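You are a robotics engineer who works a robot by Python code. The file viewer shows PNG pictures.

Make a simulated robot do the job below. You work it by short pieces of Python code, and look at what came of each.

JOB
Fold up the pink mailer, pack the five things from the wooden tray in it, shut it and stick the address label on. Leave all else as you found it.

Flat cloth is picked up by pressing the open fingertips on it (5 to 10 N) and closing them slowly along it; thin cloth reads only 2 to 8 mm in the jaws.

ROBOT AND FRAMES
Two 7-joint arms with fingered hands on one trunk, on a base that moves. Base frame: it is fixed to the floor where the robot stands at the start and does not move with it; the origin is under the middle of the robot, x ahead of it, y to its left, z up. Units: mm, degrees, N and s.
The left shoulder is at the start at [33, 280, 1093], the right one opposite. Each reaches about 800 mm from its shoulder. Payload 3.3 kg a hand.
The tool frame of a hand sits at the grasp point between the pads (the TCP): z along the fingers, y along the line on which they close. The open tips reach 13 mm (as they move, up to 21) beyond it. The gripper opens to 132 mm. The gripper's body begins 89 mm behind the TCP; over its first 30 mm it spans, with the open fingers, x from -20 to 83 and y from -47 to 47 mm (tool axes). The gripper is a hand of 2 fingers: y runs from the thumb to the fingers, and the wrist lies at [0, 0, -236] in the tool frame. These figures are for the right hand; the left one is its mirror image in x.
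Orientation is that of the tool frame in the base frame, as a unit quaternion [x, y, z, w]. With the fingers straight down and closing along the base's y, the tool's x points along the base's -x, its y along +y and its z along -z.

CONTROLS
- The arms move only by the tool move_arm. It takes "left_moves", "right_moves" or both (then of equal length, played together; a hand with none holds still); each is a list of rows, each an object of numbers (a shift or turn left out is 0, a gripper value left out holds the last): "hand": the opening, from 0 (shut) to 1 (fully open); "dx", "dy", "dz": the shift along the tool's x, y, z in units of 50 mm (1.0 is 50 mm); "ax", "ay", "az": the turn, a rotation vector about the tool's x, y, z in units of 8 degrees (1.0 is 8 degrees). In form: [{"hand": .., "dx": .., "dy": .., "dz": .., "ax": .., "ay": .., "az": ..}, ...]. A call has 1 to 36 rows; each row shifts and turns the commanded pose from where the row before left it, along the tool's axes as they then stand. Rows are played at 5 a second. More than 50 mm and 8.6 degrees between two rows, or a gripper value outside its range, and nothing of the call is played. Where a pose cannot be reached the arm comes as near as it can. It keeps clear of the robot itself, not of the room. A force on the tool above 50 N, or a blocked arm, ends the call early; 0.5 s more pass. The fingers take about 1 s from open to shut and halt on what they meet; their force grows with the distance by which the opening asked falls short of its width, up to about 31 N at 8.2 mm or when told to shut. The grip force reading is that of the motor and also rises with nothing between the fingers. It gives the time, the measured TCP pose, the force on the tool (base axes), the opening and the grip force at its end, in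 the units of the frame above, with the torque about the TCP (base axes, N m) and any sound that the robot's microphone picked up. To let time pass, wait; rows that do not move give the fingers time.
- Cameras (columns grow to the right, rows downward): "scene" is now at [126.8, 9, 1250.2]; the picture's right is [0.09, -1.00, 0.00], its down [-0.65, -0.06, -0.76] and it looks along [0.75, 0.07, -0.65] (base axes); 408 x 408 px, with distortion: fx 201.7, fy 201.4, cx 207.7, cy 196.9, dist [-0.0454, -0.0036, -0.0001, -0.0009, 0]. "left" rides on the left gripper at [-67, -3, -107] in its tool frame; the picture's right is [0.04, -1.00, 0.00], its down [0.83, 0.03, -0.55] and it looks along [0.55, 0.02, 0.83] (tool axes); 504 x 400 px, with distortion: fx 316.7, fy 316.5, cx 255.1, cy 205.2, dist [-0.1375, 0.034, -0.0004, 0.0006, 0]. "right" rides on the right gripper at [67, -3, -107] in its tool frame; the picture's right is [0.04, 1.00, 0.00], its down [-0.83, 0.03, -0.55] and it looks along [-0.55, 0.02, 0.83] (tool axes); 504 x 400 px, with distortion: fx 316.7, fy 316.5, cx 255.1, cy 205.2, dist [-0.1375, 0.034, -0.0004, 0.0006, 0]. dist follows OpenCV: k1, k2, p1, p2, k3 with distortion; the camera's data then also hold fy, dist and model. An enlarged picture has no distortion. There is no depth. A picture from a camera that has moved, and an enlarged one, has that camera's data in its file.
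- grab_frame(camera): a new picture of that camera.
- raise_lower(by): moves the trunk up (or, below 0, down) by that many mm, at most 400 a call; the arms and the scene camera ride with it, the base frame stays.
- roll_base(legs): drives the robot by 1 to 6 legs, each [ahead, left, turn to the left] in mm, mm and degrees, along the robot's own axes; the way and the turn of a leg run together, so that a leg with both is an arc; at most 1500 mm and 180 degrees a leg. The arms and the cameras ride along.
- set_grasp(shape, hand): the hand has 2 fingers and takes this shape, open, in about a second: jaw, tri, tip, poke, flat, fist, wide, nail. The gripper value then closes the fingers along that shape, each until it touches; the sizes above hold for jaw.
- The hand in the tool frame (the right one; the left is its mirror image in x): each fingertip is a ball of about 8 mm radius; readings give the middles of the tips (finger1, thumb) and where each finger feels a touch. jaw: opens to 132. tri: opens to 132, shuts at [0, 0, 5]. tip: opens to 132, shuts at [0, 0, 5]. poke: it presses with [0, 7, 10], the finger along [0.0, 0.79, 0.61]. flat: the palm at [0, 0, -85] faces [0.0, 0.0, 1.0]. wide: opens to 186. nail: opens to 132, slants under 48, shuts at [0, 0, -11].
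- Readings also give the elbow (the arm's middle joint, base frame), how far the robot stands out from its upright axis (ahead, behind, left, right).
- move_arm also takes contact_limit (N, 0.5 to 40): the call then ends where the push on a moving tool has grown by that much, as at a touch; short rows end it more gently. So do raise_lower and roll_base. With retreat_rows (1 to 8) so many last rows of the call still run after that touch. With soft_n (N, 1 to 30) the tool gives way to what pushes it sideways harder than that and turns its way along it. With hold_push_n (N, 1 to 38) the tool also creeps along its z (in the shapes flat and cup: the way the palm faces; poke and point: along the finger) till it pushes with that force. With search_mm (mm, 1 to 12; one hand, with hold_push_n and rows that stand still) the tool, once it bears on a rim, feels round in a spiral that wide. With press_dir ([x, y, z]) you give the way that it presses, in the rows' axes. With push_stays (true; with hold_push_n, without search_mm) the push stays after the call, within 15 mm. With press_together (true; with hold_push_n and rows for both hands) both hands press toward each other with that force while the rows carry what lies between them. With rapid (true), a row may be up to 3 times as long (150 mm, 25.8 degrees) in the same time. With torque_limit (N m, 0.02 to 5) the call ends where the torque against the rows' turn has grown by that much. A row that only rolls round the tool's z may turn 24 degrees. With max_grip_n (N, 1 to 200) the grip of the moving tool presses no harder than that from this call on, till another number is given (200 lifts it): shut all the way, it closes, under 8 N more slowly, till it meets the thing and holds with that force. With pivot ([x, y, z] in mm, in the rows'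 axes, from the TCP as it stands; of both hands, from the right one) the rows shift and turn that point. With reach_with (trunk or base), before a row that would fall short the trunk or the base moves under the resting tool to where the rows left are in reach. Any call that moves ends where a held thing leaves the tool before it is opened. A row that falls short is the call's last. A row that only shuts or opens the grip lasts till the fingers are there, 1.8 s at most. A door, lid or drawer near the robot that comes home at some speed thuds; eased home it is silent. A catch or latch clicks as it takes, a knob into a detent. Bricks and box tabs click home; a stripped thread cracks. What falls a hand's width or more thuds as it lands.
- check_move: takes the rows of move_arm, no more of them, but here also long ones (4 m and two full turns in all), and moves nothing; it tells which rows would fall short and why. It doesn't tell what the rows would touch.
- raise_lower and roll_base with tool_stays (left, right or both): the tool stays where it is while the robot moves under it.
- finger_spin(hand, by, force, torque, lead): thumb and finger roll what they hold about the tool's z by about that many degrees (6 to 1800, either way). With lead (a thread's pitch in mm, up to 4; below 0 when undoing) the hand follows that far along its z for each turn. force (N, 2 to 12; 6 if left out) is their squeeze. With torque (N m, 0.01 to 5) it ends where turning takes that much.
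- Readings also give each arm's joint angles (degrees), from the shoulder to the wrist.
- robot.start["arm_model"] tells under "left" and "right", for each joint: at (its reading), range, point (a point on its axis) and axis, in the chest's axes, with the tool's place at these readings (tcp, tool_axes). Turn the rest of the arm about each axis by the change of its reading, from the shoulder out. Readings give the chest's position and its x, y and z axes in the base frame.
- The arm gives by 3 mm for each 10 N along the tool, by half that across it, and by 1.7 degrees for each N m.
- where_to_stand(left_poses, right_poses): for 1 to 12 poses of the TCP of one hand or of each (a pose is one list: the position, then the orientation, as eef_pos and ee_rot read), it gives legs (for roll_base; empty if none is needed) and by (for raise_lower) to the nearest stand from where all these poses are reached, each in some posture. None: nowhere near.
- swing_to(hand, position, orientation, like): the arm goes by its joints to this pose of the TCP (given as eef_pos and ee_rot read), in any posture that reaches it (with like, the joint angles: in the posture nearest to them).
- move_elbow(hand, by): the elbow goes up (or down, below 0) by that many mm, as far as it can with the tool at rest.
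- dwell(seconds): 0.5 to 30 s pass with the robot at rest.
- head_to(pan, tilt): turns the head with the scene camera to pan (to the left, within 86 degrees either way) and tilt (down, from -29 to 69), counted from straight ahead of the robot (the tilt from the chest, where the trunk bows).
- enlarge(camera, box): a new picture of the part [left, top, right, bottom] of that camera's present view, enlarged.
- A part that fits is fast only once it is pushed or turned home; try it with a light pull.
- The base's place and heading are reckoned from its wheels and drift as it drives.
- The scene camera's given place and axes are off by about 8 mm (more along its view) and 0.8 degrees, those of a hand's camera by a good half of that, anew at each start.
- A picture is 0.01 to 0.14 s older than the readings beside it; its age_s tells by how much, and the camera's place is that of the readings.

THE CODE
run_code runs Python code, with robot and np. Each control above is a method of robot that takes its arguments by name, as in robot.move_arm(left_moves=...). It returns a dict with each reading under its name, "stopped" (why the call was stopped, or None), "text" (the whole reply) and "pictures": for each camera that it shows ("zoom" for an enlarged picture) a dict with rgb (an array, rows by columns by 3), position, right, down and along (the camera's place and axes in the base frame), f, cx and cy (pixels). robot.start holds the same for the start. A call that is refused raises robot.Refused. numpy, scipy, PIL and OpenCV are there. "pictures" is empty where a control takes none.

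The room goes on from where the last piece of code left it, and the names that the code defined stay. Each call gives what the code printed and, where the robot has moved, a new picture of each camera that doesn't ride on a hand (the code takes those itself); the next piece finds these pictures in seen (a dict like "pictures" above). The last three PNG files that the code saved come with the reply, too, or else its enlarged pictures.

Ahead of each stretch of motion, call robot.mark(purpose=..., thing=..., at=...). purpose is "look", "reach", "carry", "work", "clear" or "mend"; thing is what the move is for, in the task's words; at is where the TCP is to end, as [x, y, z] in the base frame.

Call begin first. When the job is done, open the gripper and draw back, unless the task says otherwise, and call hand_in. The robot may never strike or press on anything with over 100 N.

Request:
begin()

```text
The code runs in /workdir/runs/start0.
time: 0.0
left_eef_pos: [361.9, 193.4, 1002.2]
left_ee_rot: [0.0, 1.0, -0.001, -0.001]
left_contact_force: [-0.1, -0.9, 0.3]
left_moment: [-0.01, -0.01, -0.03]
left_width: 132.0
left_grasp_force: 0.0
left_shape: jaw
left_fingertips: [[0.0, 73.4, 5.1], [-0.1, -75.4, 4.4]]
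left_joint angles: [140.2, 22.5, -106.2, 103.4, -83.7, 41.9, -103.0]
left_elbow: [230.2, 365.1, 1288.7]
right_eef_pos: [338.7, -69.1, 1016.6]
right_ee_rot: [0.0, 1.0, 0.0, -0.002]
right_contact_force: [-0.3, -0.5, -0.2]
right_moment: [-0.01, -0.03, 0.0]
right_width: 131.7
right_grasp_force: 0.0
right_shape: jaw
right_fingertips: [[-0.3, 74.0, 4.8], [0.5, -73.5, 4.8]]
right_joint angles: [139.4, 1.9, -98.2, 90.0, -83.7, 45.6, 87.3]
right_elbow: [239.4, -260.4, 1297.2]
trunk travel left (down, up): [-375.0, 386.0]
robot x, y, heading: [7.1, 1.3, 0.2]
stands out: [452.0, 280.0, 429.0, 335.0]
chest position: [17.7, 0.7, 1091.9]
chest axes: [[0.9977, 0.0, -0.0672], [0.0, 1.0, -0.0007], [0.0672, 0.0007, 0.9977]]
head pan, tilt: [5.1, 40.7]
at 0 s; pictures: scene
```

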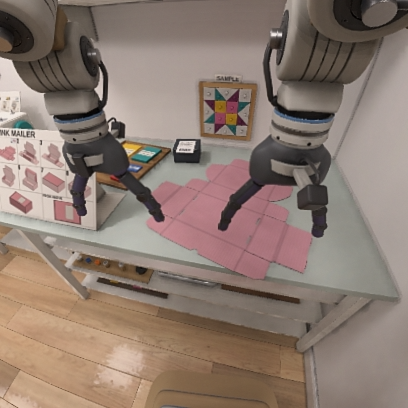

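```python
import numpy as np, cv2
from PIL import Image
print(robot.start.keys())
print(robot.start['arm_model'])
def save(p,name,s=1):
    im=Image.fromarray(p['rgb'])
    if s!=1: im=im.resize((int(im.width*s),int(im.height*s)),Image.LANCZOS)
    im.save(name)
r=robot.grab_frame(camera='left'); print(r['text']); pl=r['pictures']['left']; save(pl,'l.png',2)
r=robot.grab_frame(camera='right'); pr=r['pictures']['right']; save(pr,'r.png',2)
r=robot.enlarge(camera='scene',box=[0,110,120,230]); pz=r['pictures']['zoom']; save(pz,'z.png'); print({k:v for k,v in pz.items() if k!='rgb'}, pz['rgb'].shape)
print({k:v for k,v in pl.items() if k!='rgb'})
```

```text
dict_keys(['stopped', 'text', 'time', 'left_eef_pos', 'left_ee_rot', 'left_contact_force', 'left_moment', 'left_width', 'left_grasp_force', 'left_shape', 'left_fingertips', 'left_joint angles', 'left_elbow', 'right_eef_pos', 'right_ee_rot', 'right_contact_force', 'right_moment', 'right_width', 'right_grasp_force', 'right_shape', 'right_fingertips', 'right_joint angles', 'right_elbow', 'trunk travel left (down, up)', 'robot x, y, heading', 'stands out', 'chest position', 'chest axes', 'head pan, tilt', 'pictures', 'arm_model'])
{'left': {'at': [140.18, 22.53, -106.17, 103.36, -83.67, 41.91, -103.01], 'range': [[-66.0, 170.0], [-23.0, 147.0], [-147.0, 147.0], [2.0, 144.0], [-84.0, 84.0], [-115.0, 115.0], [-172.0, 172.0]], 'point': [[15.9, 213.4, 0.9], [15.9, 279.5, 0.9], [67.3, 312.9, 63.1], [200.1, 365.8, 211.2], [278.9, 182.1, 219.2], [328.5, 192.8, 169.9], [332.3, 192.9, 115.0]], 'axis': [[0.0, -1.0, -0.0007], [-0.7704, -0.0005, 0.6376], [-0.5889, -0.3827, -0.7119], [0.6719, 0.2578, -0.6944], [-0.6768, -0.1673, -0.7169], [-0.2251, 0.9742, -0.0149], [-0.0696, -0.0009, 0.9976]], 'slides': [False, False, False, False, False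, False, False], 'tcp': [344.9, 193.0, -65.9], 'tool_axes': [[-0.9976, -0.0005, -0.0696], [-0.0005, 1.0, 0.0008], [0.0696, 0.0009, -0.9976]]}, 'right': {'at': [139.4, 1.91, -98.19, 90.03, -83.71, 45.58, 87.32], 'range': [[-66.0, 170.0], [-23.0, 147.0], [-147.0, 147.0], [2.0, 144.0], [-84.0, 84.0], [-115.0, 115.0], [-172.0, 172.0]], 'point': [[15.9, -214.9, 0.6], [15.9, -280.9, 0.6], [72.5, -283.9, 67.1], [208.2, -262.8, 220.4], [252.2, -67.8, 228.7], [306.0, -70.2, 182.7], [309.8, -70.1, 127.9]], 'axis': [[0.0, -1.0, -0.0007], [0.7617, 0.0005, -0.648], [0.6476, -0.0339, 0.7612], [-0.7508, 0.1419, 0.6451], [0.6477, -0.0333, 0.7612], [0.0465, 0.9989, 0.0041], [0.0697, 0.0009, -0.9976]], 'slides': [False, False, False, False, False, False, False], 'tcp': [322.5, -70.0, -53.0], 'tool_axes': [[-0.9976, -0.0002, -0.0697], [-0.0002, 1.0, 0.0009], [0.0697, 0.0009, -0.9976]]}}
taken
{'position': array([ 126.8,    9. , 1250.2]), 'right': array([ 8.860e-02, -9.961e-01,  3.000e-04]), 'down': array([-0.6523, -0.0583, -0.7557]), 'along': array([ 0.7527,  0.0667, -0.6549]), 'f': 610.7, 'cx': 675.6, 'cy': 292.2, 'age_s': 0.039} (408, 408, 3)
{'position': array([ 428.1,  193.7, 1109.2]), 'right': array([-0.0408, -0.9992,  0.0021]), 'down': array([-0.8306,  0.0351,  0.5559]), 'along': array([-0.5555,  0.021 , -0.8313]), 'f': 316.7, 'cx': 255.1, 'cy': 205.2, 'fy': 316.5, 'dist': array([-0.1375,  0.034 , -0.0004,  0.0006,  0.    ]), 'model': 'radial', 'age_s': 0.043}
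at 0 s; pictures: l.png, r.png, z.png
```

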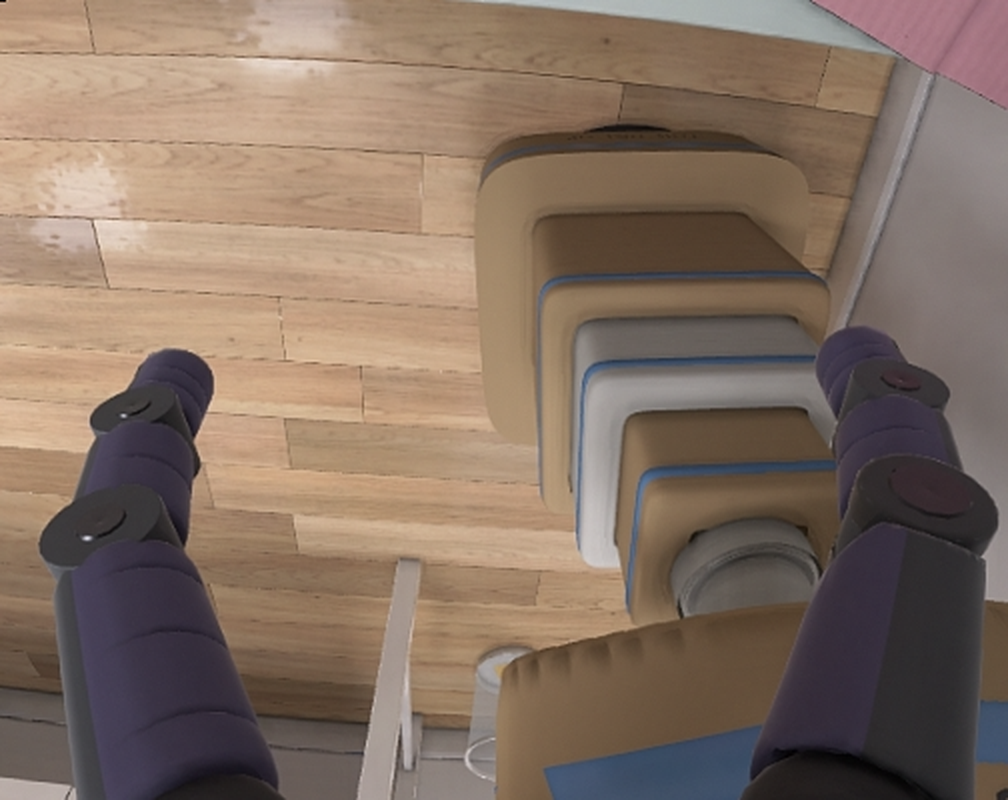

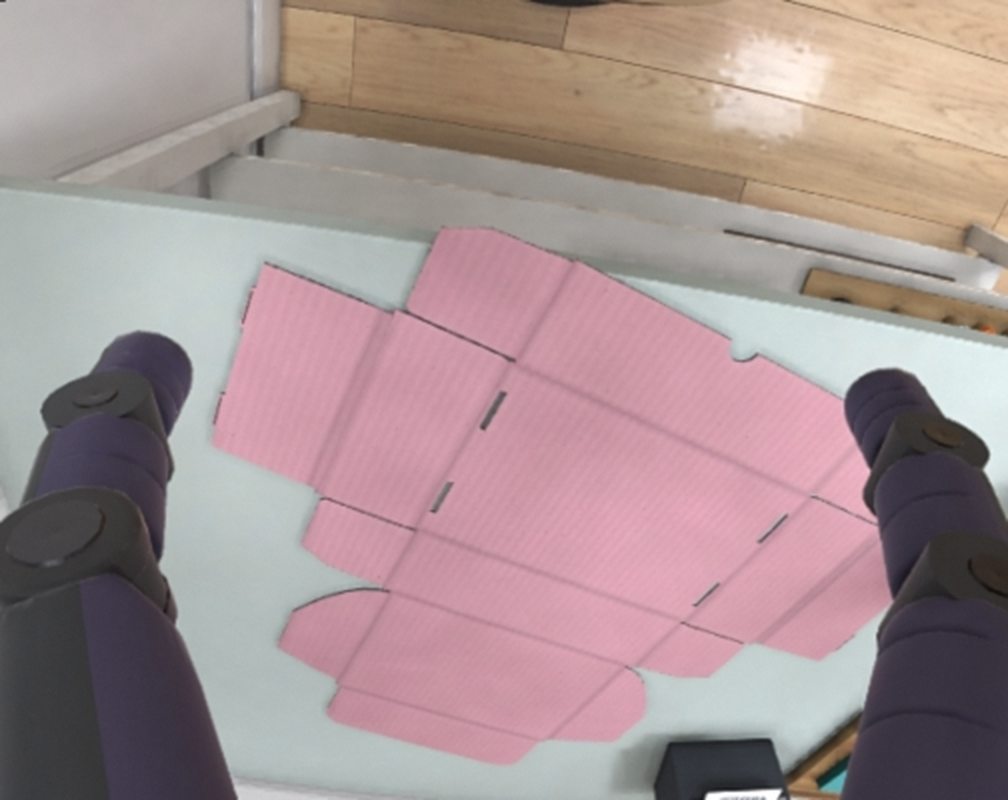

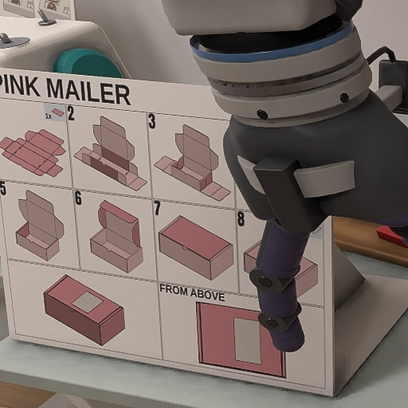

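```python
def zoom(cam,box,name,s=2):
    p=robot.enlarge(camera=cam,box=box)['pictures']['zoom']; save(p,name,s); return p
zoom('scene',[0,135,68,203],'a.png')
zoom('scene',[95,120,205,230],'b.png')
zoom('scene',[140,140,330,300],'c.png')
```

```text
at 0 s; pictures: a.png, b.png, c.png
```

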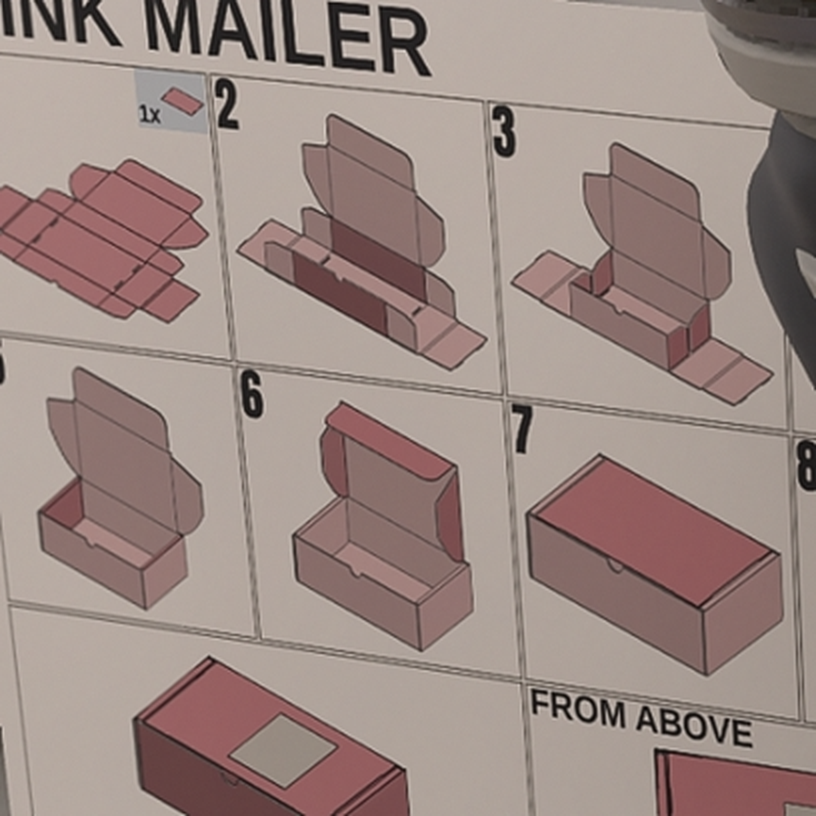

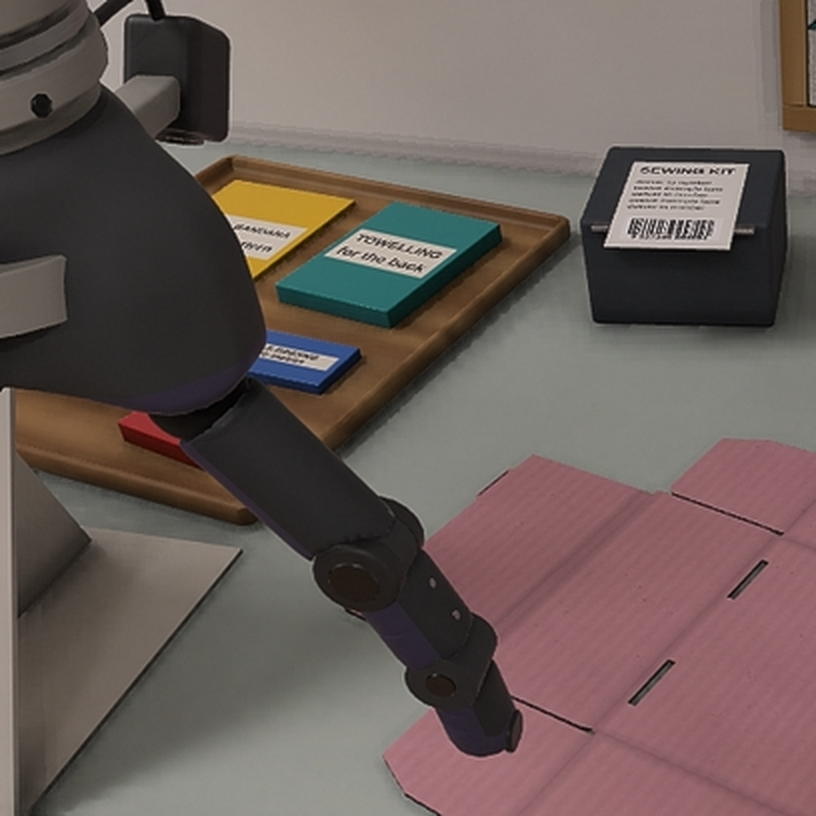

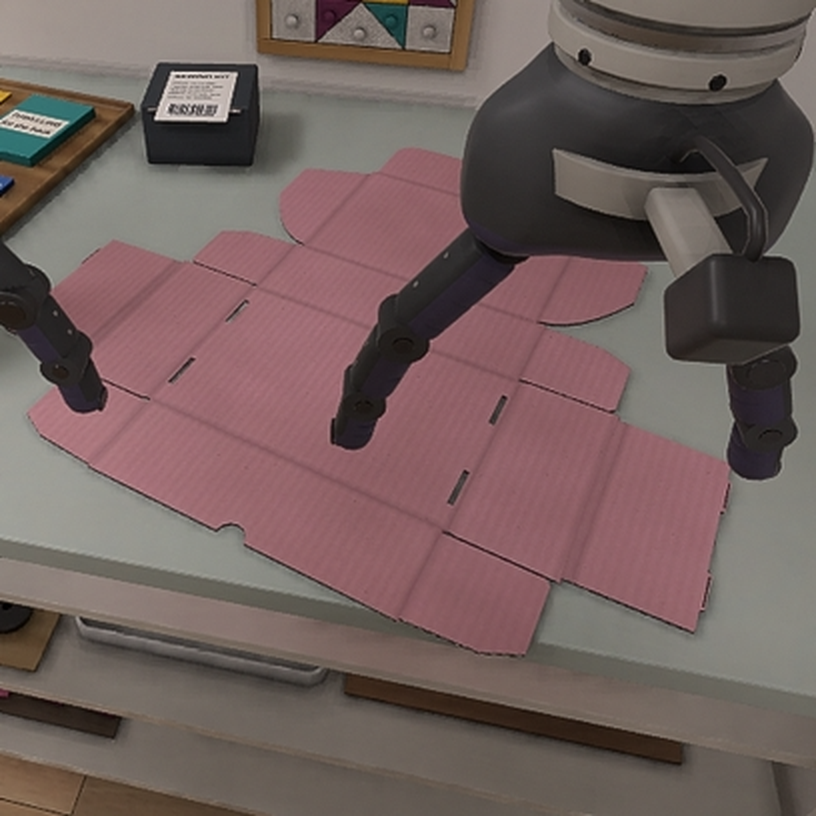

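```python
from scipy.spatial.transform import Rotation as Rot
def ray(p,u,v):
    if 'dist' in p:
        K=np.array([[p['f'],0,p['cx']],[0,p.get('fy',p['f']),p['cy']],[0,0,1]])
        x,y=cv2.undistortPointsIter(np.array([[[u,v]]],float),K,np.array(p['dist']),None,None,(3,100,1e-9))[0,0]
    else:
        x=(u-p['cx'])/p['f']; y=(v-p['cy'])/p['f']
    d=x*np.array(p['right'])+y*np.array(p['down'])+np.array(p['along'])
    return np.array(p['position'],float), d/np.linalg.norm(d)
def onz(p,u,v,z):
    o,d=ray(p,u,v); return o+d*(z-o[2])/d[2]
def proj(p,P):
    P=np.atleast_2d(np.array(P,float))-p['position']
    c=np.stack([P@p['right'],P@p['down'],P@p['along']],1)
    x=c[:,0]/c[:,2]; y=c[:,1]/c[:,2]
    if 'dist' in p:
        k1,k2,p1,p2,k3=p['dist']; r2=x*x+y*y; s=1+k1*r2+k2*r2**2+k3*r2**3
        x,y=x*s+2*p1*x*y+p2*(r2+2*x*x), y*s+p1*(r2+2*y*y)+2*p2*x*y
    return np.stack([x*p['f']+p['cx'],y*p.get('fy',p['f'])+p['cy']],1)
def tri(*obs):
    A=np.zeros((3,3));b=np.zeros(3);rs=[]
    for p,u,v in obs:
        o,d=ray(p,u,v);M=np.eye(3)-np.outer(d,d);A+=M;b+=M@o;rs.append((o,M))
    X=np.linalg.solve(A,b)
    return X,[round(float(np.linalg.norm(M@(X-o))),1) for o,M in rs]
np.set_printoptions(precision=1,suppress=True,linewidth=150)
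pc=zoom('scene',[140,140,330,300],'c.png',2)
pr1=zoom('right',[90,100,290,300],'d.png',2)
pr2=zoom('right',[270,180,470,380],'e.png',2)
print(pr1['rgb'].shape, pc['rgb'].shape)
ps0=robot.grab_frame(camera='scene')['pictures']['scene']
```

```text
(396, 504, 3) (408, 408, 3)
at 0 s; pictures: c.png, d.png, e.png
```

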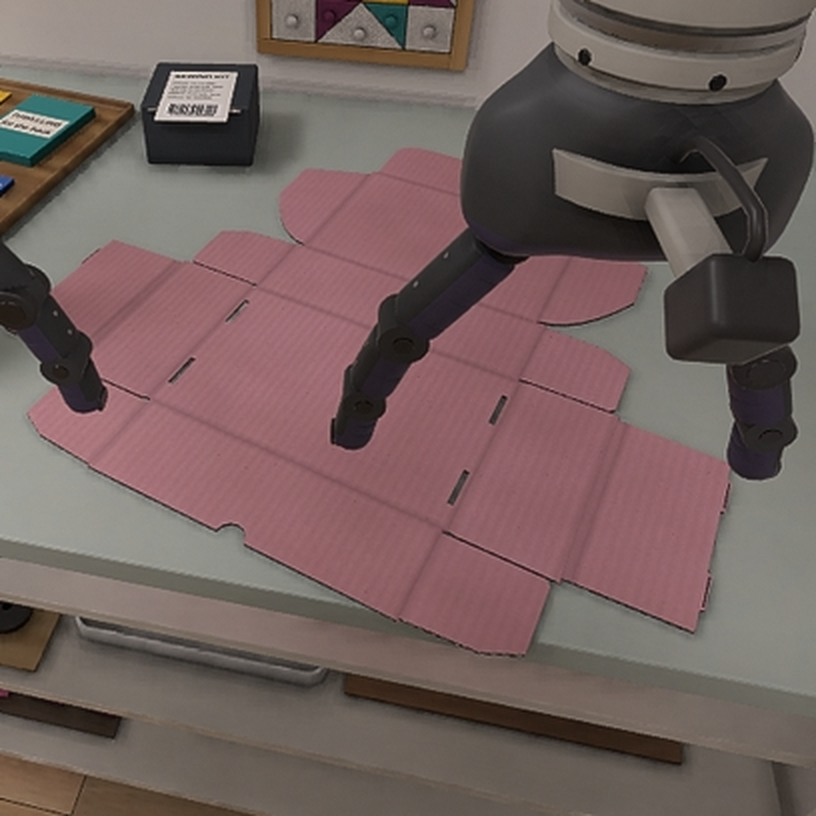

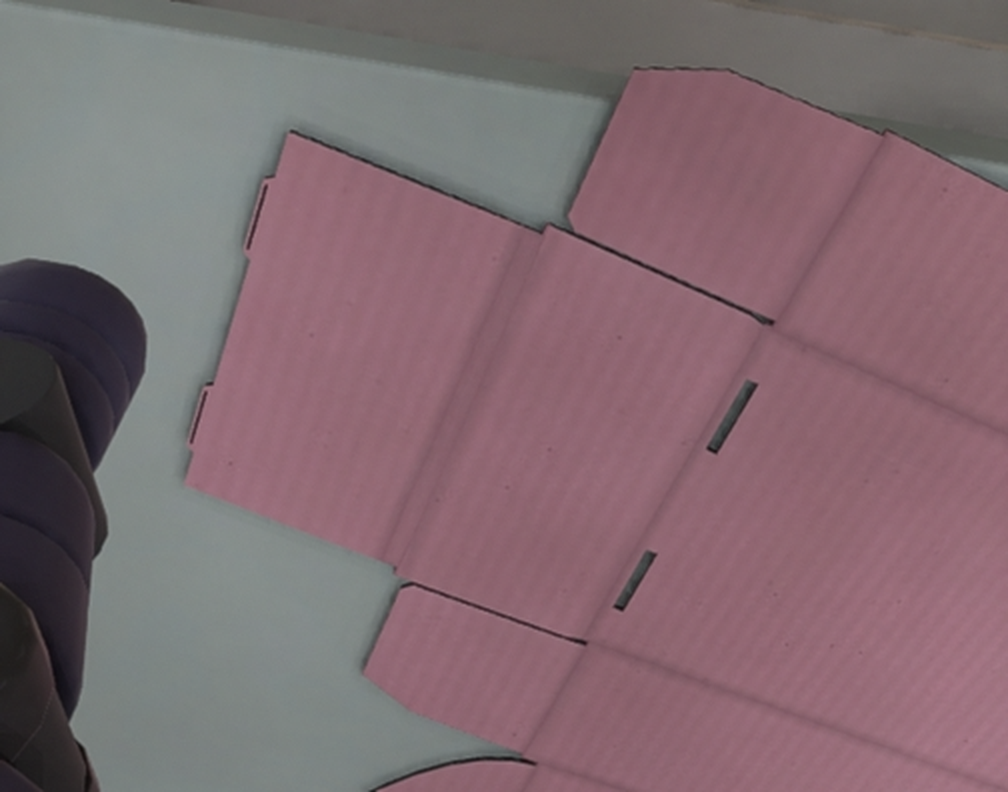

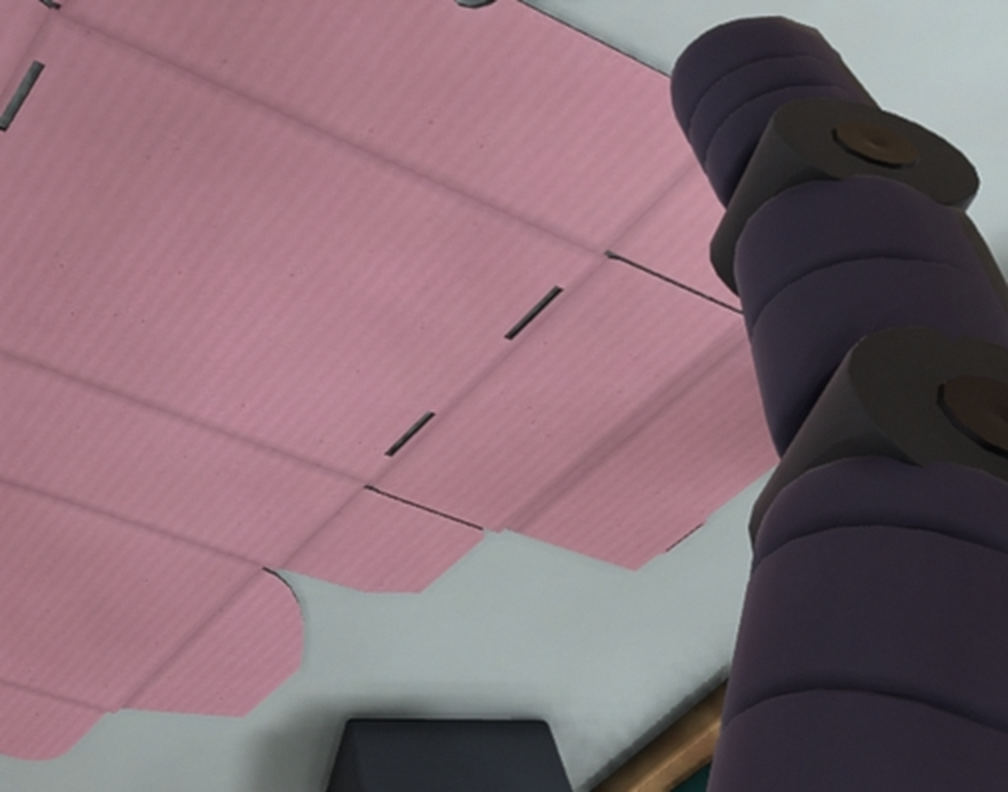

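```python
def h(p,X,Y,s=2): return (p,(X+.5)/s-.5,(Y+.5)/s-.5)
pts={'slotRF':(h(pc,458,487),h(pr1,732,417)),'slotRB':(h(pc,497,409),h(pr1,635,580)),
'slotLF':(h(pc,182,370),h(pr2,534,313)),'slotLB':(h(pc,237,310),h(pr2,410,433)),
'Rtipfront':(h(pc,695,631),h(pr1,290,131)),'cFR':(h(pc,444,532),h(pr1,773,322)),'cBR':(h(pc,520,380),h(pr1,586,642)),
'cFL':(h(pc,150,398),h(pr2,607,254)),'cBL':(h(pc,256,285),h(pr2,366,487)),'Ltipback':(h(pc,112,240),h(pr2,637,570))}
for k,v in pts.items(): print(k,*tri(*v))
```

```text
slotRF [503.1 -75.8 770.2] [4.7, 4.7]
slotRB [ 574.8 -110.   776.3] [4.7, 4.7]
slotLF [577.9 130.2 795.4] [5.9, 5.9]
slotLB [648.2  96.5 797.2] [5.4, 5.4]
Rtipfront [ 416.1 -222.2  748.2] [1.2, 1.2]
cFR [463.4 -63.4 772.2] [4.7, 4.7]
cBR [ 589.3 -126.2  794.9] [5.0, 5.0]
cFL [545.8 148.3 796.6] [5.8, 5.8]
cBL [680.2  83.8 799.5] [6.1, 6.1]
Ltipback [734.1 221.9 799.1] [6.8, 6.8]
at 0 s; pictures: none, as the robot has not moved
```

```python
pl1=zoom('left',[384,0,504,95],'a.png',2)
print(pl1['rgb'].shape)
```

```text
(396, 504, 3)
at 0 s; pictures: a.png
```

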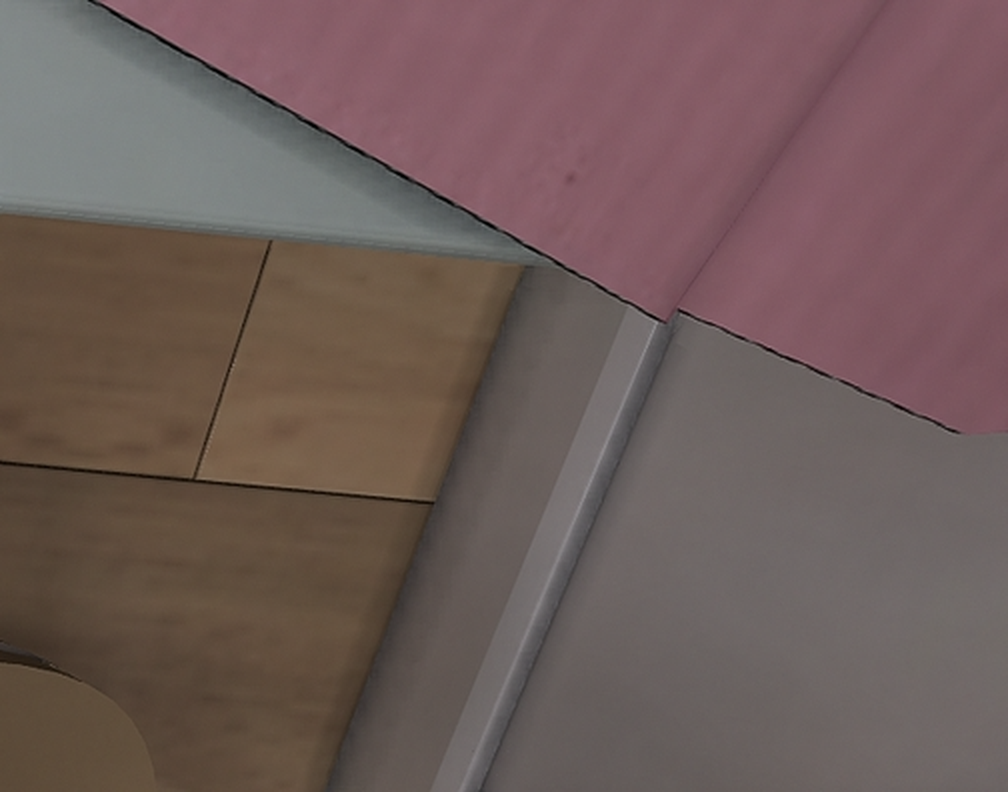

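```python
print(tri(h(pl1,666,321),h(pr1,887,131)))
print(tri(h(pl1,960,432),h(pr1,728,70)))
print(tri(h(pl1,666,321),h(pc,398,619)))
def topview(p,z,x0,x1,y0,y1,s=1.5,name=None,grid=50,frame=None):
    # picture: up=+x, left=+y
    xs=np.arange(x1,x0,-1/s); ys=np.arange(y1,y0,-1/s)
    X,Y=np.meshgrid(xs,ys,indexing='ij')
    P=np.stack([X.ravel(),Y.ravel(),np.full(X.size,z)],1)
    if frame is not None: P=frame(P)
    uv=proj(p,P).astype(np.float32).reshape(X.shape+(2,))
    im=cv2.remap(p['rgb'],uv[...,0],uv[...,1],cv2.INTER_CUBIC)
    im=np.ascontiguousarray(im)
    if grid:
        for x in np.arange(np.ceil(x0/grid)*grid,x1,grid):
            r=int(round((x1-x)*s)); cv2.putText(im,str(int(x)),(2,r-2),0,0.4,(255,255,0),1)
            for y in np.arange(np.ceil(y0/grid)*grid,y1,grid):
                c=int(round((y1-y)*s)); cv2.drawMarker(im,(c,r),(0,0,255),cv2.MARKER_CROSS,7,1)
        for y in np.arange(np.ceil(y0/grid)*grid,y1,grid):
            c=int(round((y1-y)*s)); cv2.putText(im,str(int(y)),(c+2,12),0,0.4,(255,255,0),1)
    if name: Image.fromarray(im).save(name)
    return im
```

```text
(array([400.4, -26.8, 764.8]), [2.4, 2.4])
(array([384.1, -76.8, 762.1]), [2.4, 2.4])
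(array([399.7, -33.5, 757. ]), [3.5, 3.5])
at 0 s; pictures: none, as the robot has not moved
```

```python
topview(pr,761,330,950,-330,330,1.5,'a.png')
topview(ps0,761,330,1050,-400,600,1.0,'b.png')
topview(pc,761,330,950,-330,330,1.5,'c.png');
```

```text
at 0 s; pictures: a.png, b.png, c.png
```

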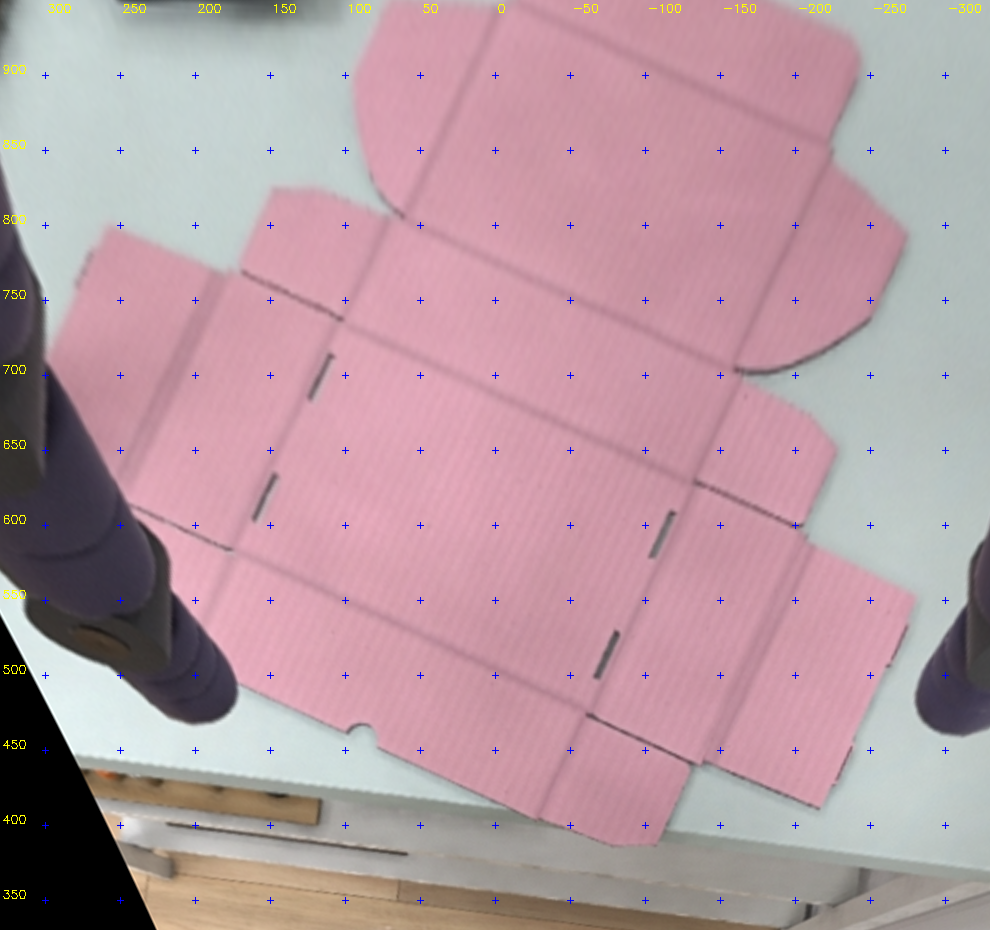

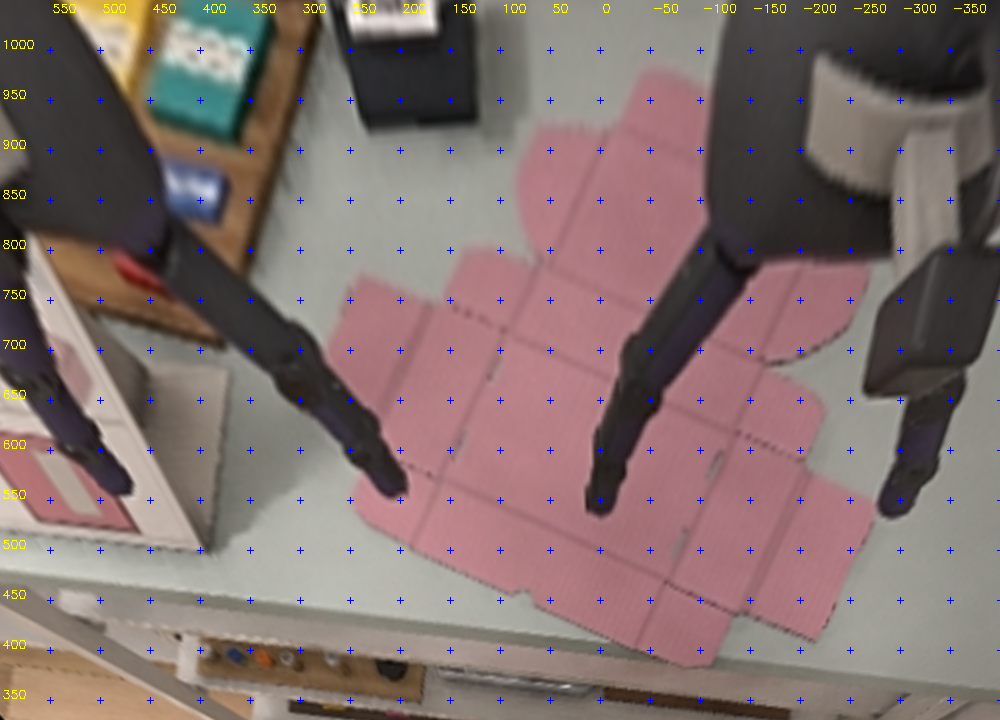

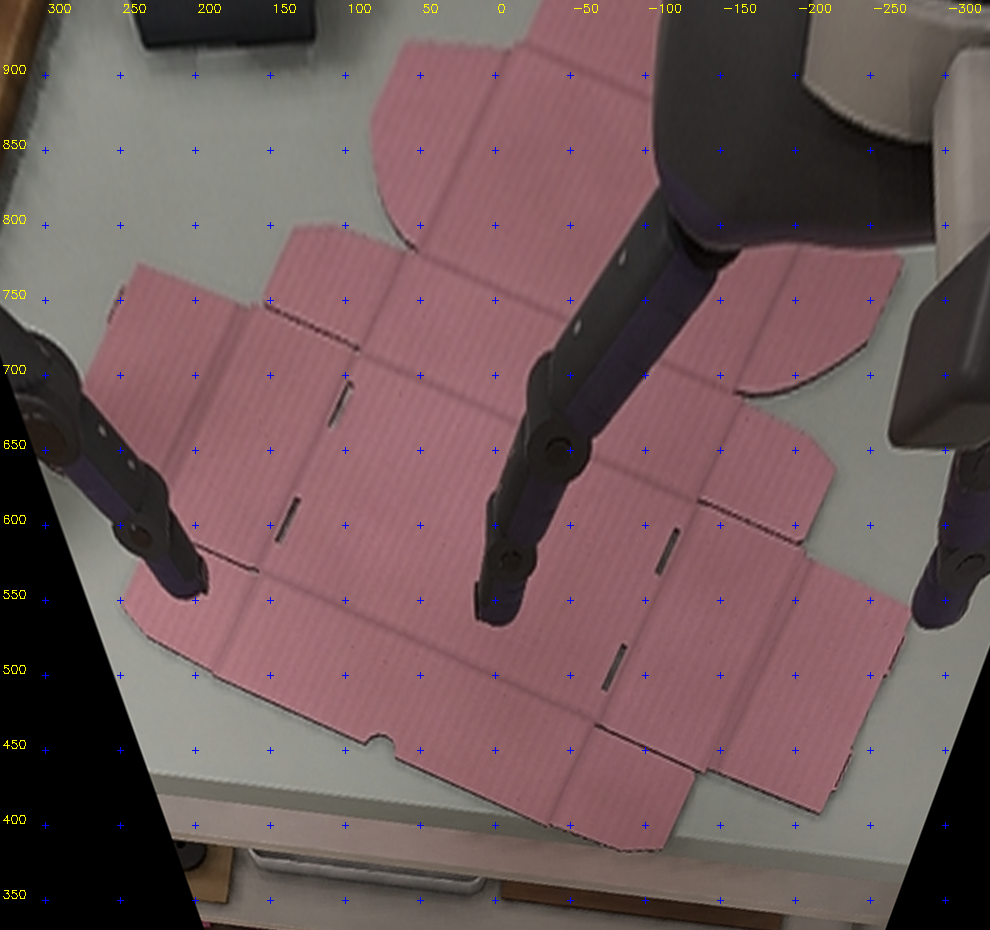

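```python
pz1=zoom('scene',[255,205,323,273],'a.png',2)
pz2=zoom('scene',[140,205,208,273],'b.png',2)
pz3=zoom('right',[95,120,179,186],'c.png',2)
```

```text
at 0 s; pictures: a.png, b.png, c.png
```

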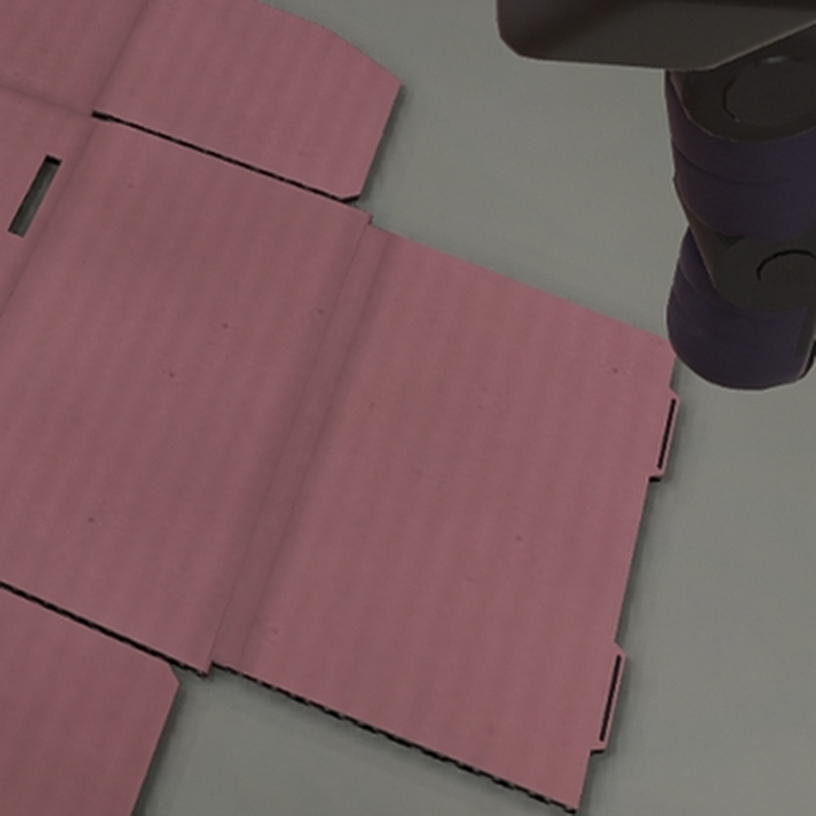

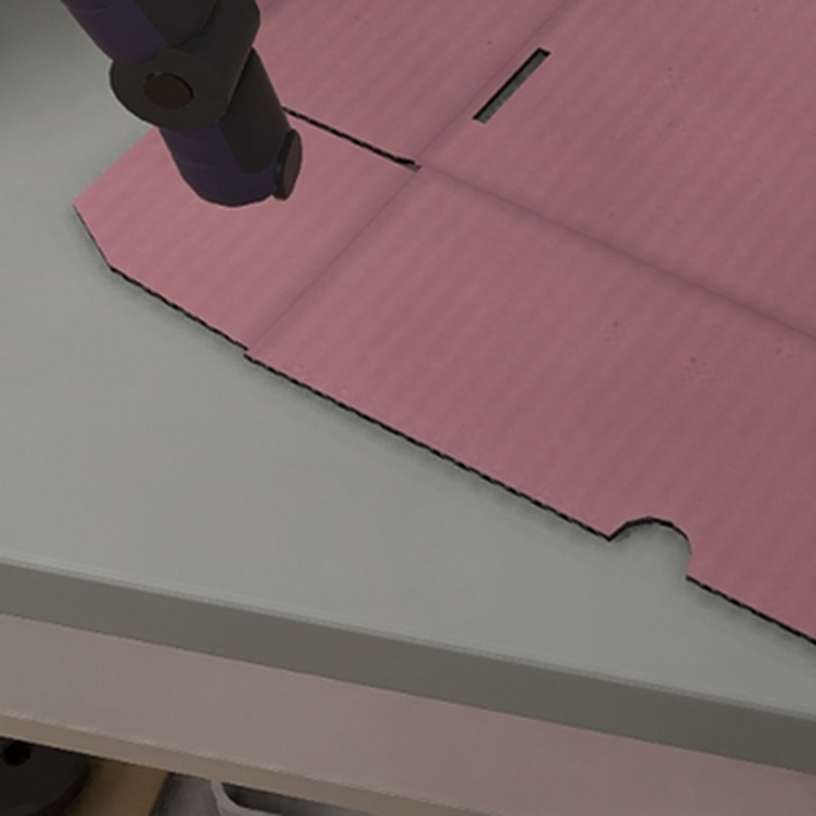

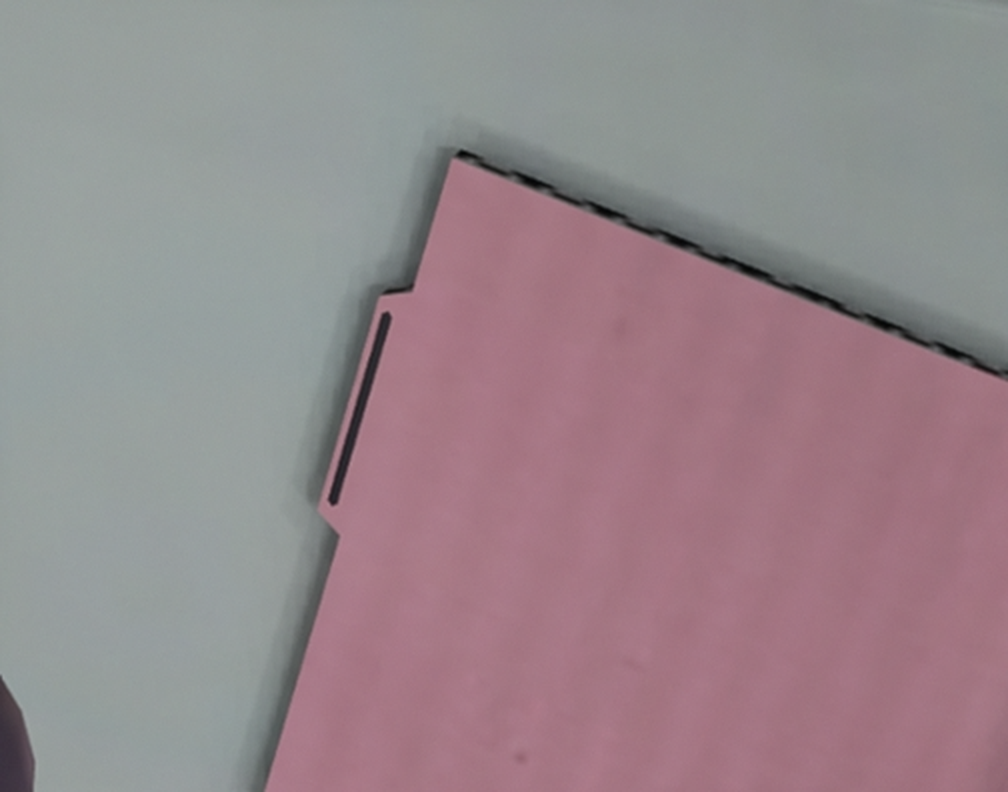

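```python
save(ps0,'a.png',3)
pz=zoom('scene',[204,204,408,408],'b.png',2)
pz4=zoom('scene',[0,204,204,408],'c.png',2)
```

```text
at 0 s; pictures: a.png, b.png, c.png
```

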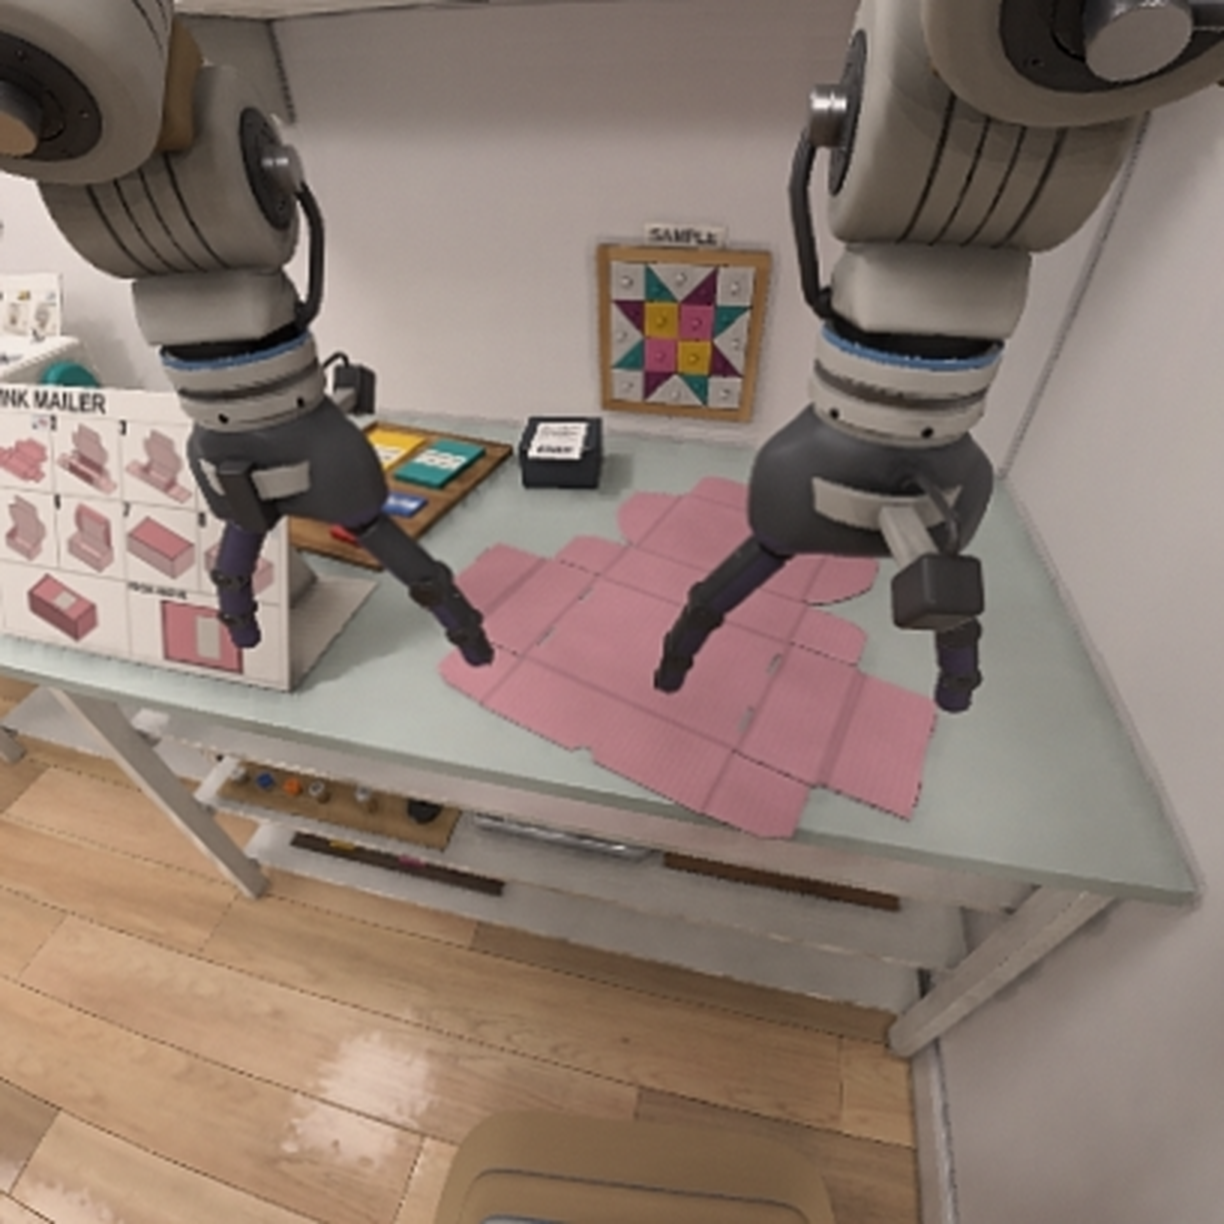

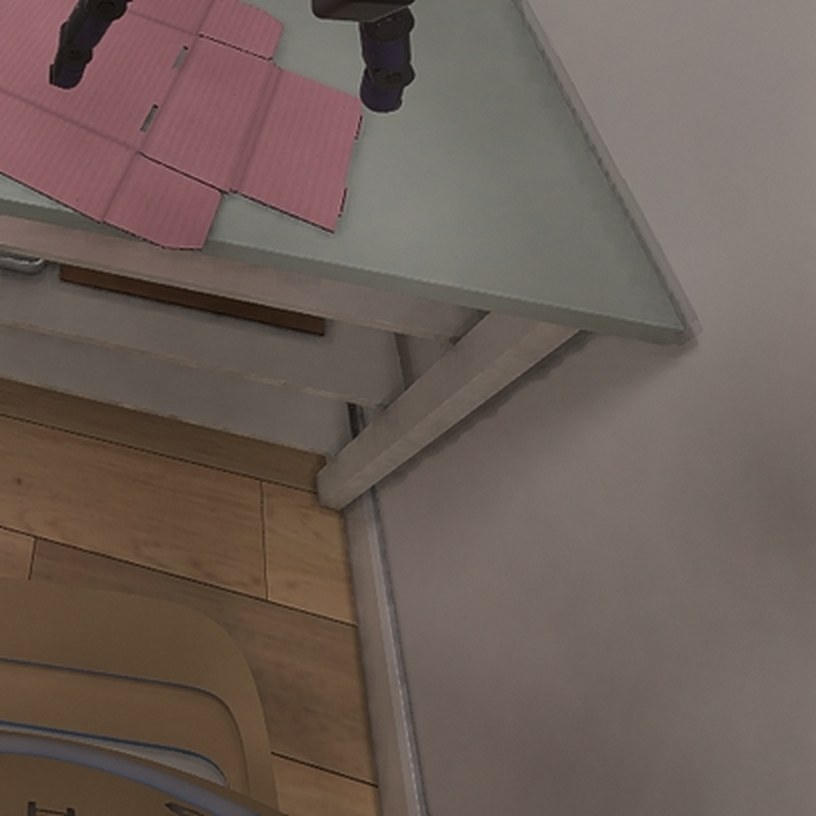

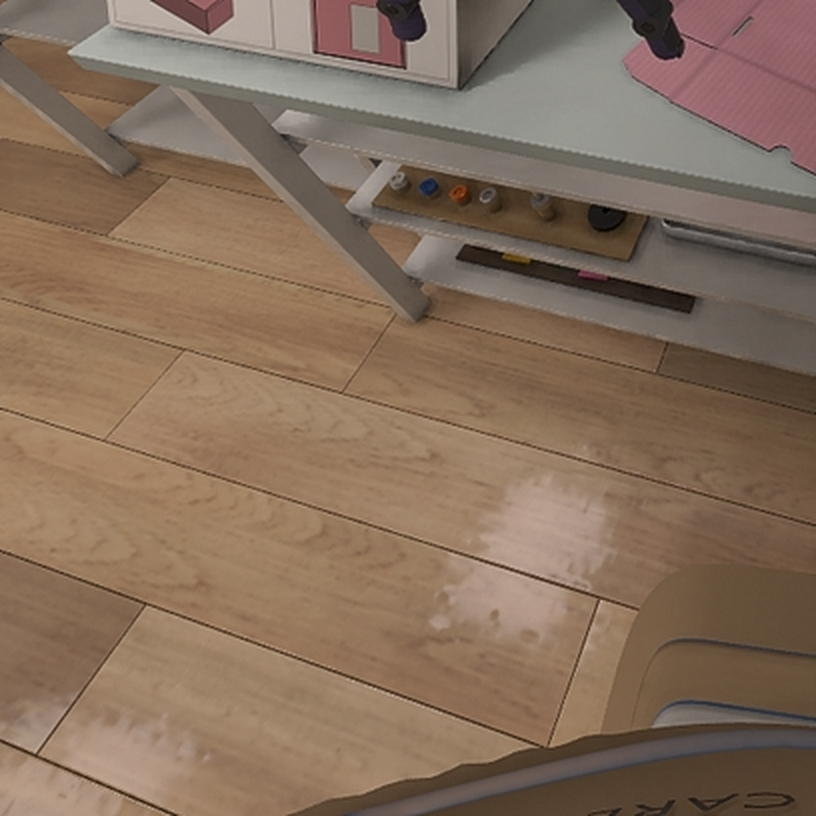

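```python
Z=757
for n,a in {'tableFR':h(pz,686,330),'edge':h(pz,0,200),'rightedge':h(pz,520,5),'tableFL':h(pz4,70,52),'edge2':h(pz4,815,195),'backR':h(ps0,1000,482,3),'backmid':h(ps0,600,428,3),'cardR':h(pz4,458,87),'cardL':h(pz4,113,27),'trayNR':h(ps0,385,572,3),'trayFR':h(ps0,512,450,3),'dispL':h(ps0,523,487,3),'dispR':h(ps0,599,488,3)}.items(): print(n,onz(*a,Z))
for n,a in {'wall1':h(pz,345,520),'wall2':h(pz,378,800),'leg':h(pz,338,512),'leg2':h(pz4,414,321)}.items(): print(n,onz(*a,0))
```

```text
tableFR [ 356.6 -446.1  757. ]
edge [413.8  47.5 757. ]
rightedge [ 696.3 -492.1  757. ]
tableFL [510.2 812.2 757. ]
edge2 [417.9  43.1 757. ]
backR [1018.3 -523.4  757. ]
backmid [1143.4  143.2  757. ]
cardR [501.6 396.9 757. ]
cardL [547. 801. 757.]
trayNR [705.  372.6 757. ]
trayFR [1046.7  283.5  757. ]
dispL [928.4 238.4 757. ]
dispR [935.7 119.9 757. ]
wall1 [ 380.9 -459.6    0. ]
wall2 [ 116.5 -423.9    0. ]
leg [ 389.6 -451.9    0. ]
leg2 [549.2 794.8   0. ]
at 0 s; pictures: none, as the robot has not moved
```

```python
def tiles(cam,u0,v0,u1,v1,size):
    out=[]
    W,Hh=(408,408) if cam=='scene' else (504,400)
    sw,sh=(size,size) if cam=='scene' else (size,size*400/504)
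    nu=max(1,int(np.ceil((u1-u0-sw)/(sw*0.8)))+1); nv=max(1,int(np.ceil((v1-v0-sh)/(sh*0.8)))+1)
    for u in np.linspace(u0,max(u0,u1-sw),nu):
        for v in np.linspace(v0,max(v0,v1-sh),nv):
            u=min(max(u,0),W-sw); v=min(max(v,0),Hh-sh)
            out.append(robot.enlarge(camera=cam,box=[int(u),int(v),int(u+sw),int(v+sh)])['pictures']['zoom'])
    return out
def mosaic(ps,P,shape):
    best=np.full(len(P),-1e9); im=np.zeros((len(P),3),np.uint8)
    for p in ps:
        uv=proj(p,P); Hh,W=p['rgb'].shape[:2]
        m=np.minimum(np.minimum(uv[:,0],W-1-uv[:,0]),np.minimum(uv[:,1],Hh-1-uv[:,1]))
        m[((P-p['position'])@p['along'])<0]=-1
        s=(m>best)&(m>0)
        u=uv.astype(np.float32).reshape(shape+(2,))
        t=cv2.remap(p['rgb'],u[...,0],u[...,1],cv2.INTER_CUBIC).reshape(-1,3)
        im[s]=t[s]; best[s]=m[s]
    return im.reshape(shape+(3,))
def frame(x,y,th,z=0):
    T=np.eye(4); T[:3,:3]=Rot.from_euler('z',th,degrees=True).as_matrix(); T[:3,3]=[x,y,z]; return T
def ap(T,P): P=np.array(P,float); return P@T[:3,:3].T+T[:3,3]
def top(ps,T,x0,x1,y0,y1,s=1.5,name=None,grid=50,z=0):
    xs=x1-np.arange(int((x1-x0)*s))/s; ys=y1-np.arange(int((y1-y0)*s))/s
    X,Y=np.meshgrid(xs,ys,indexing='ij')
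    im=mosaic(ps,ap(T,np.stack([X.ravel(),Y.ravel(),np.full(X.size,z)],1)),X.shape)
    if grid:
        for x in np.arange(np.ceil(x0/grid)*grid,x1,grid):
            r=int(round((x1-x)*s)); cv2.putText(im,str(int(x)),(2,r-2),0,0.4,(255,255,0),1)
            for y in np.arange(np.ceil(y0/grid)*grid,y1,grid):
                c=int(round((y1-y)*s)); cv2.drawMarker(im,(c,r),(0,0,255),cv2.MARKER_CROSS,5,1)
        for y in np.arange(np.ceil(y0/grid)*grid,y1,grid):
            c=int(round((y1-y)*s)); cv2.putText(im,str(int(y)),(c+2,12),0,0.4,(255,255,0),1)
    if name: Image.fromarray(im).save(name)
    return im
S0=tiles('scene',140,150,320,285,70); R0=tiles('right',95,105,470,392,110)
print(len(S0),len(R0))
TB=frame(605,22,-24.7,761)
a=top(R0,TB,-180,420,-310,310,2,'a.png'); b=top(S0,TB,-180,420,-310,310,2,'b.png')
```

```text
9 20
at 0 s; pictures: a.png, b.png
```

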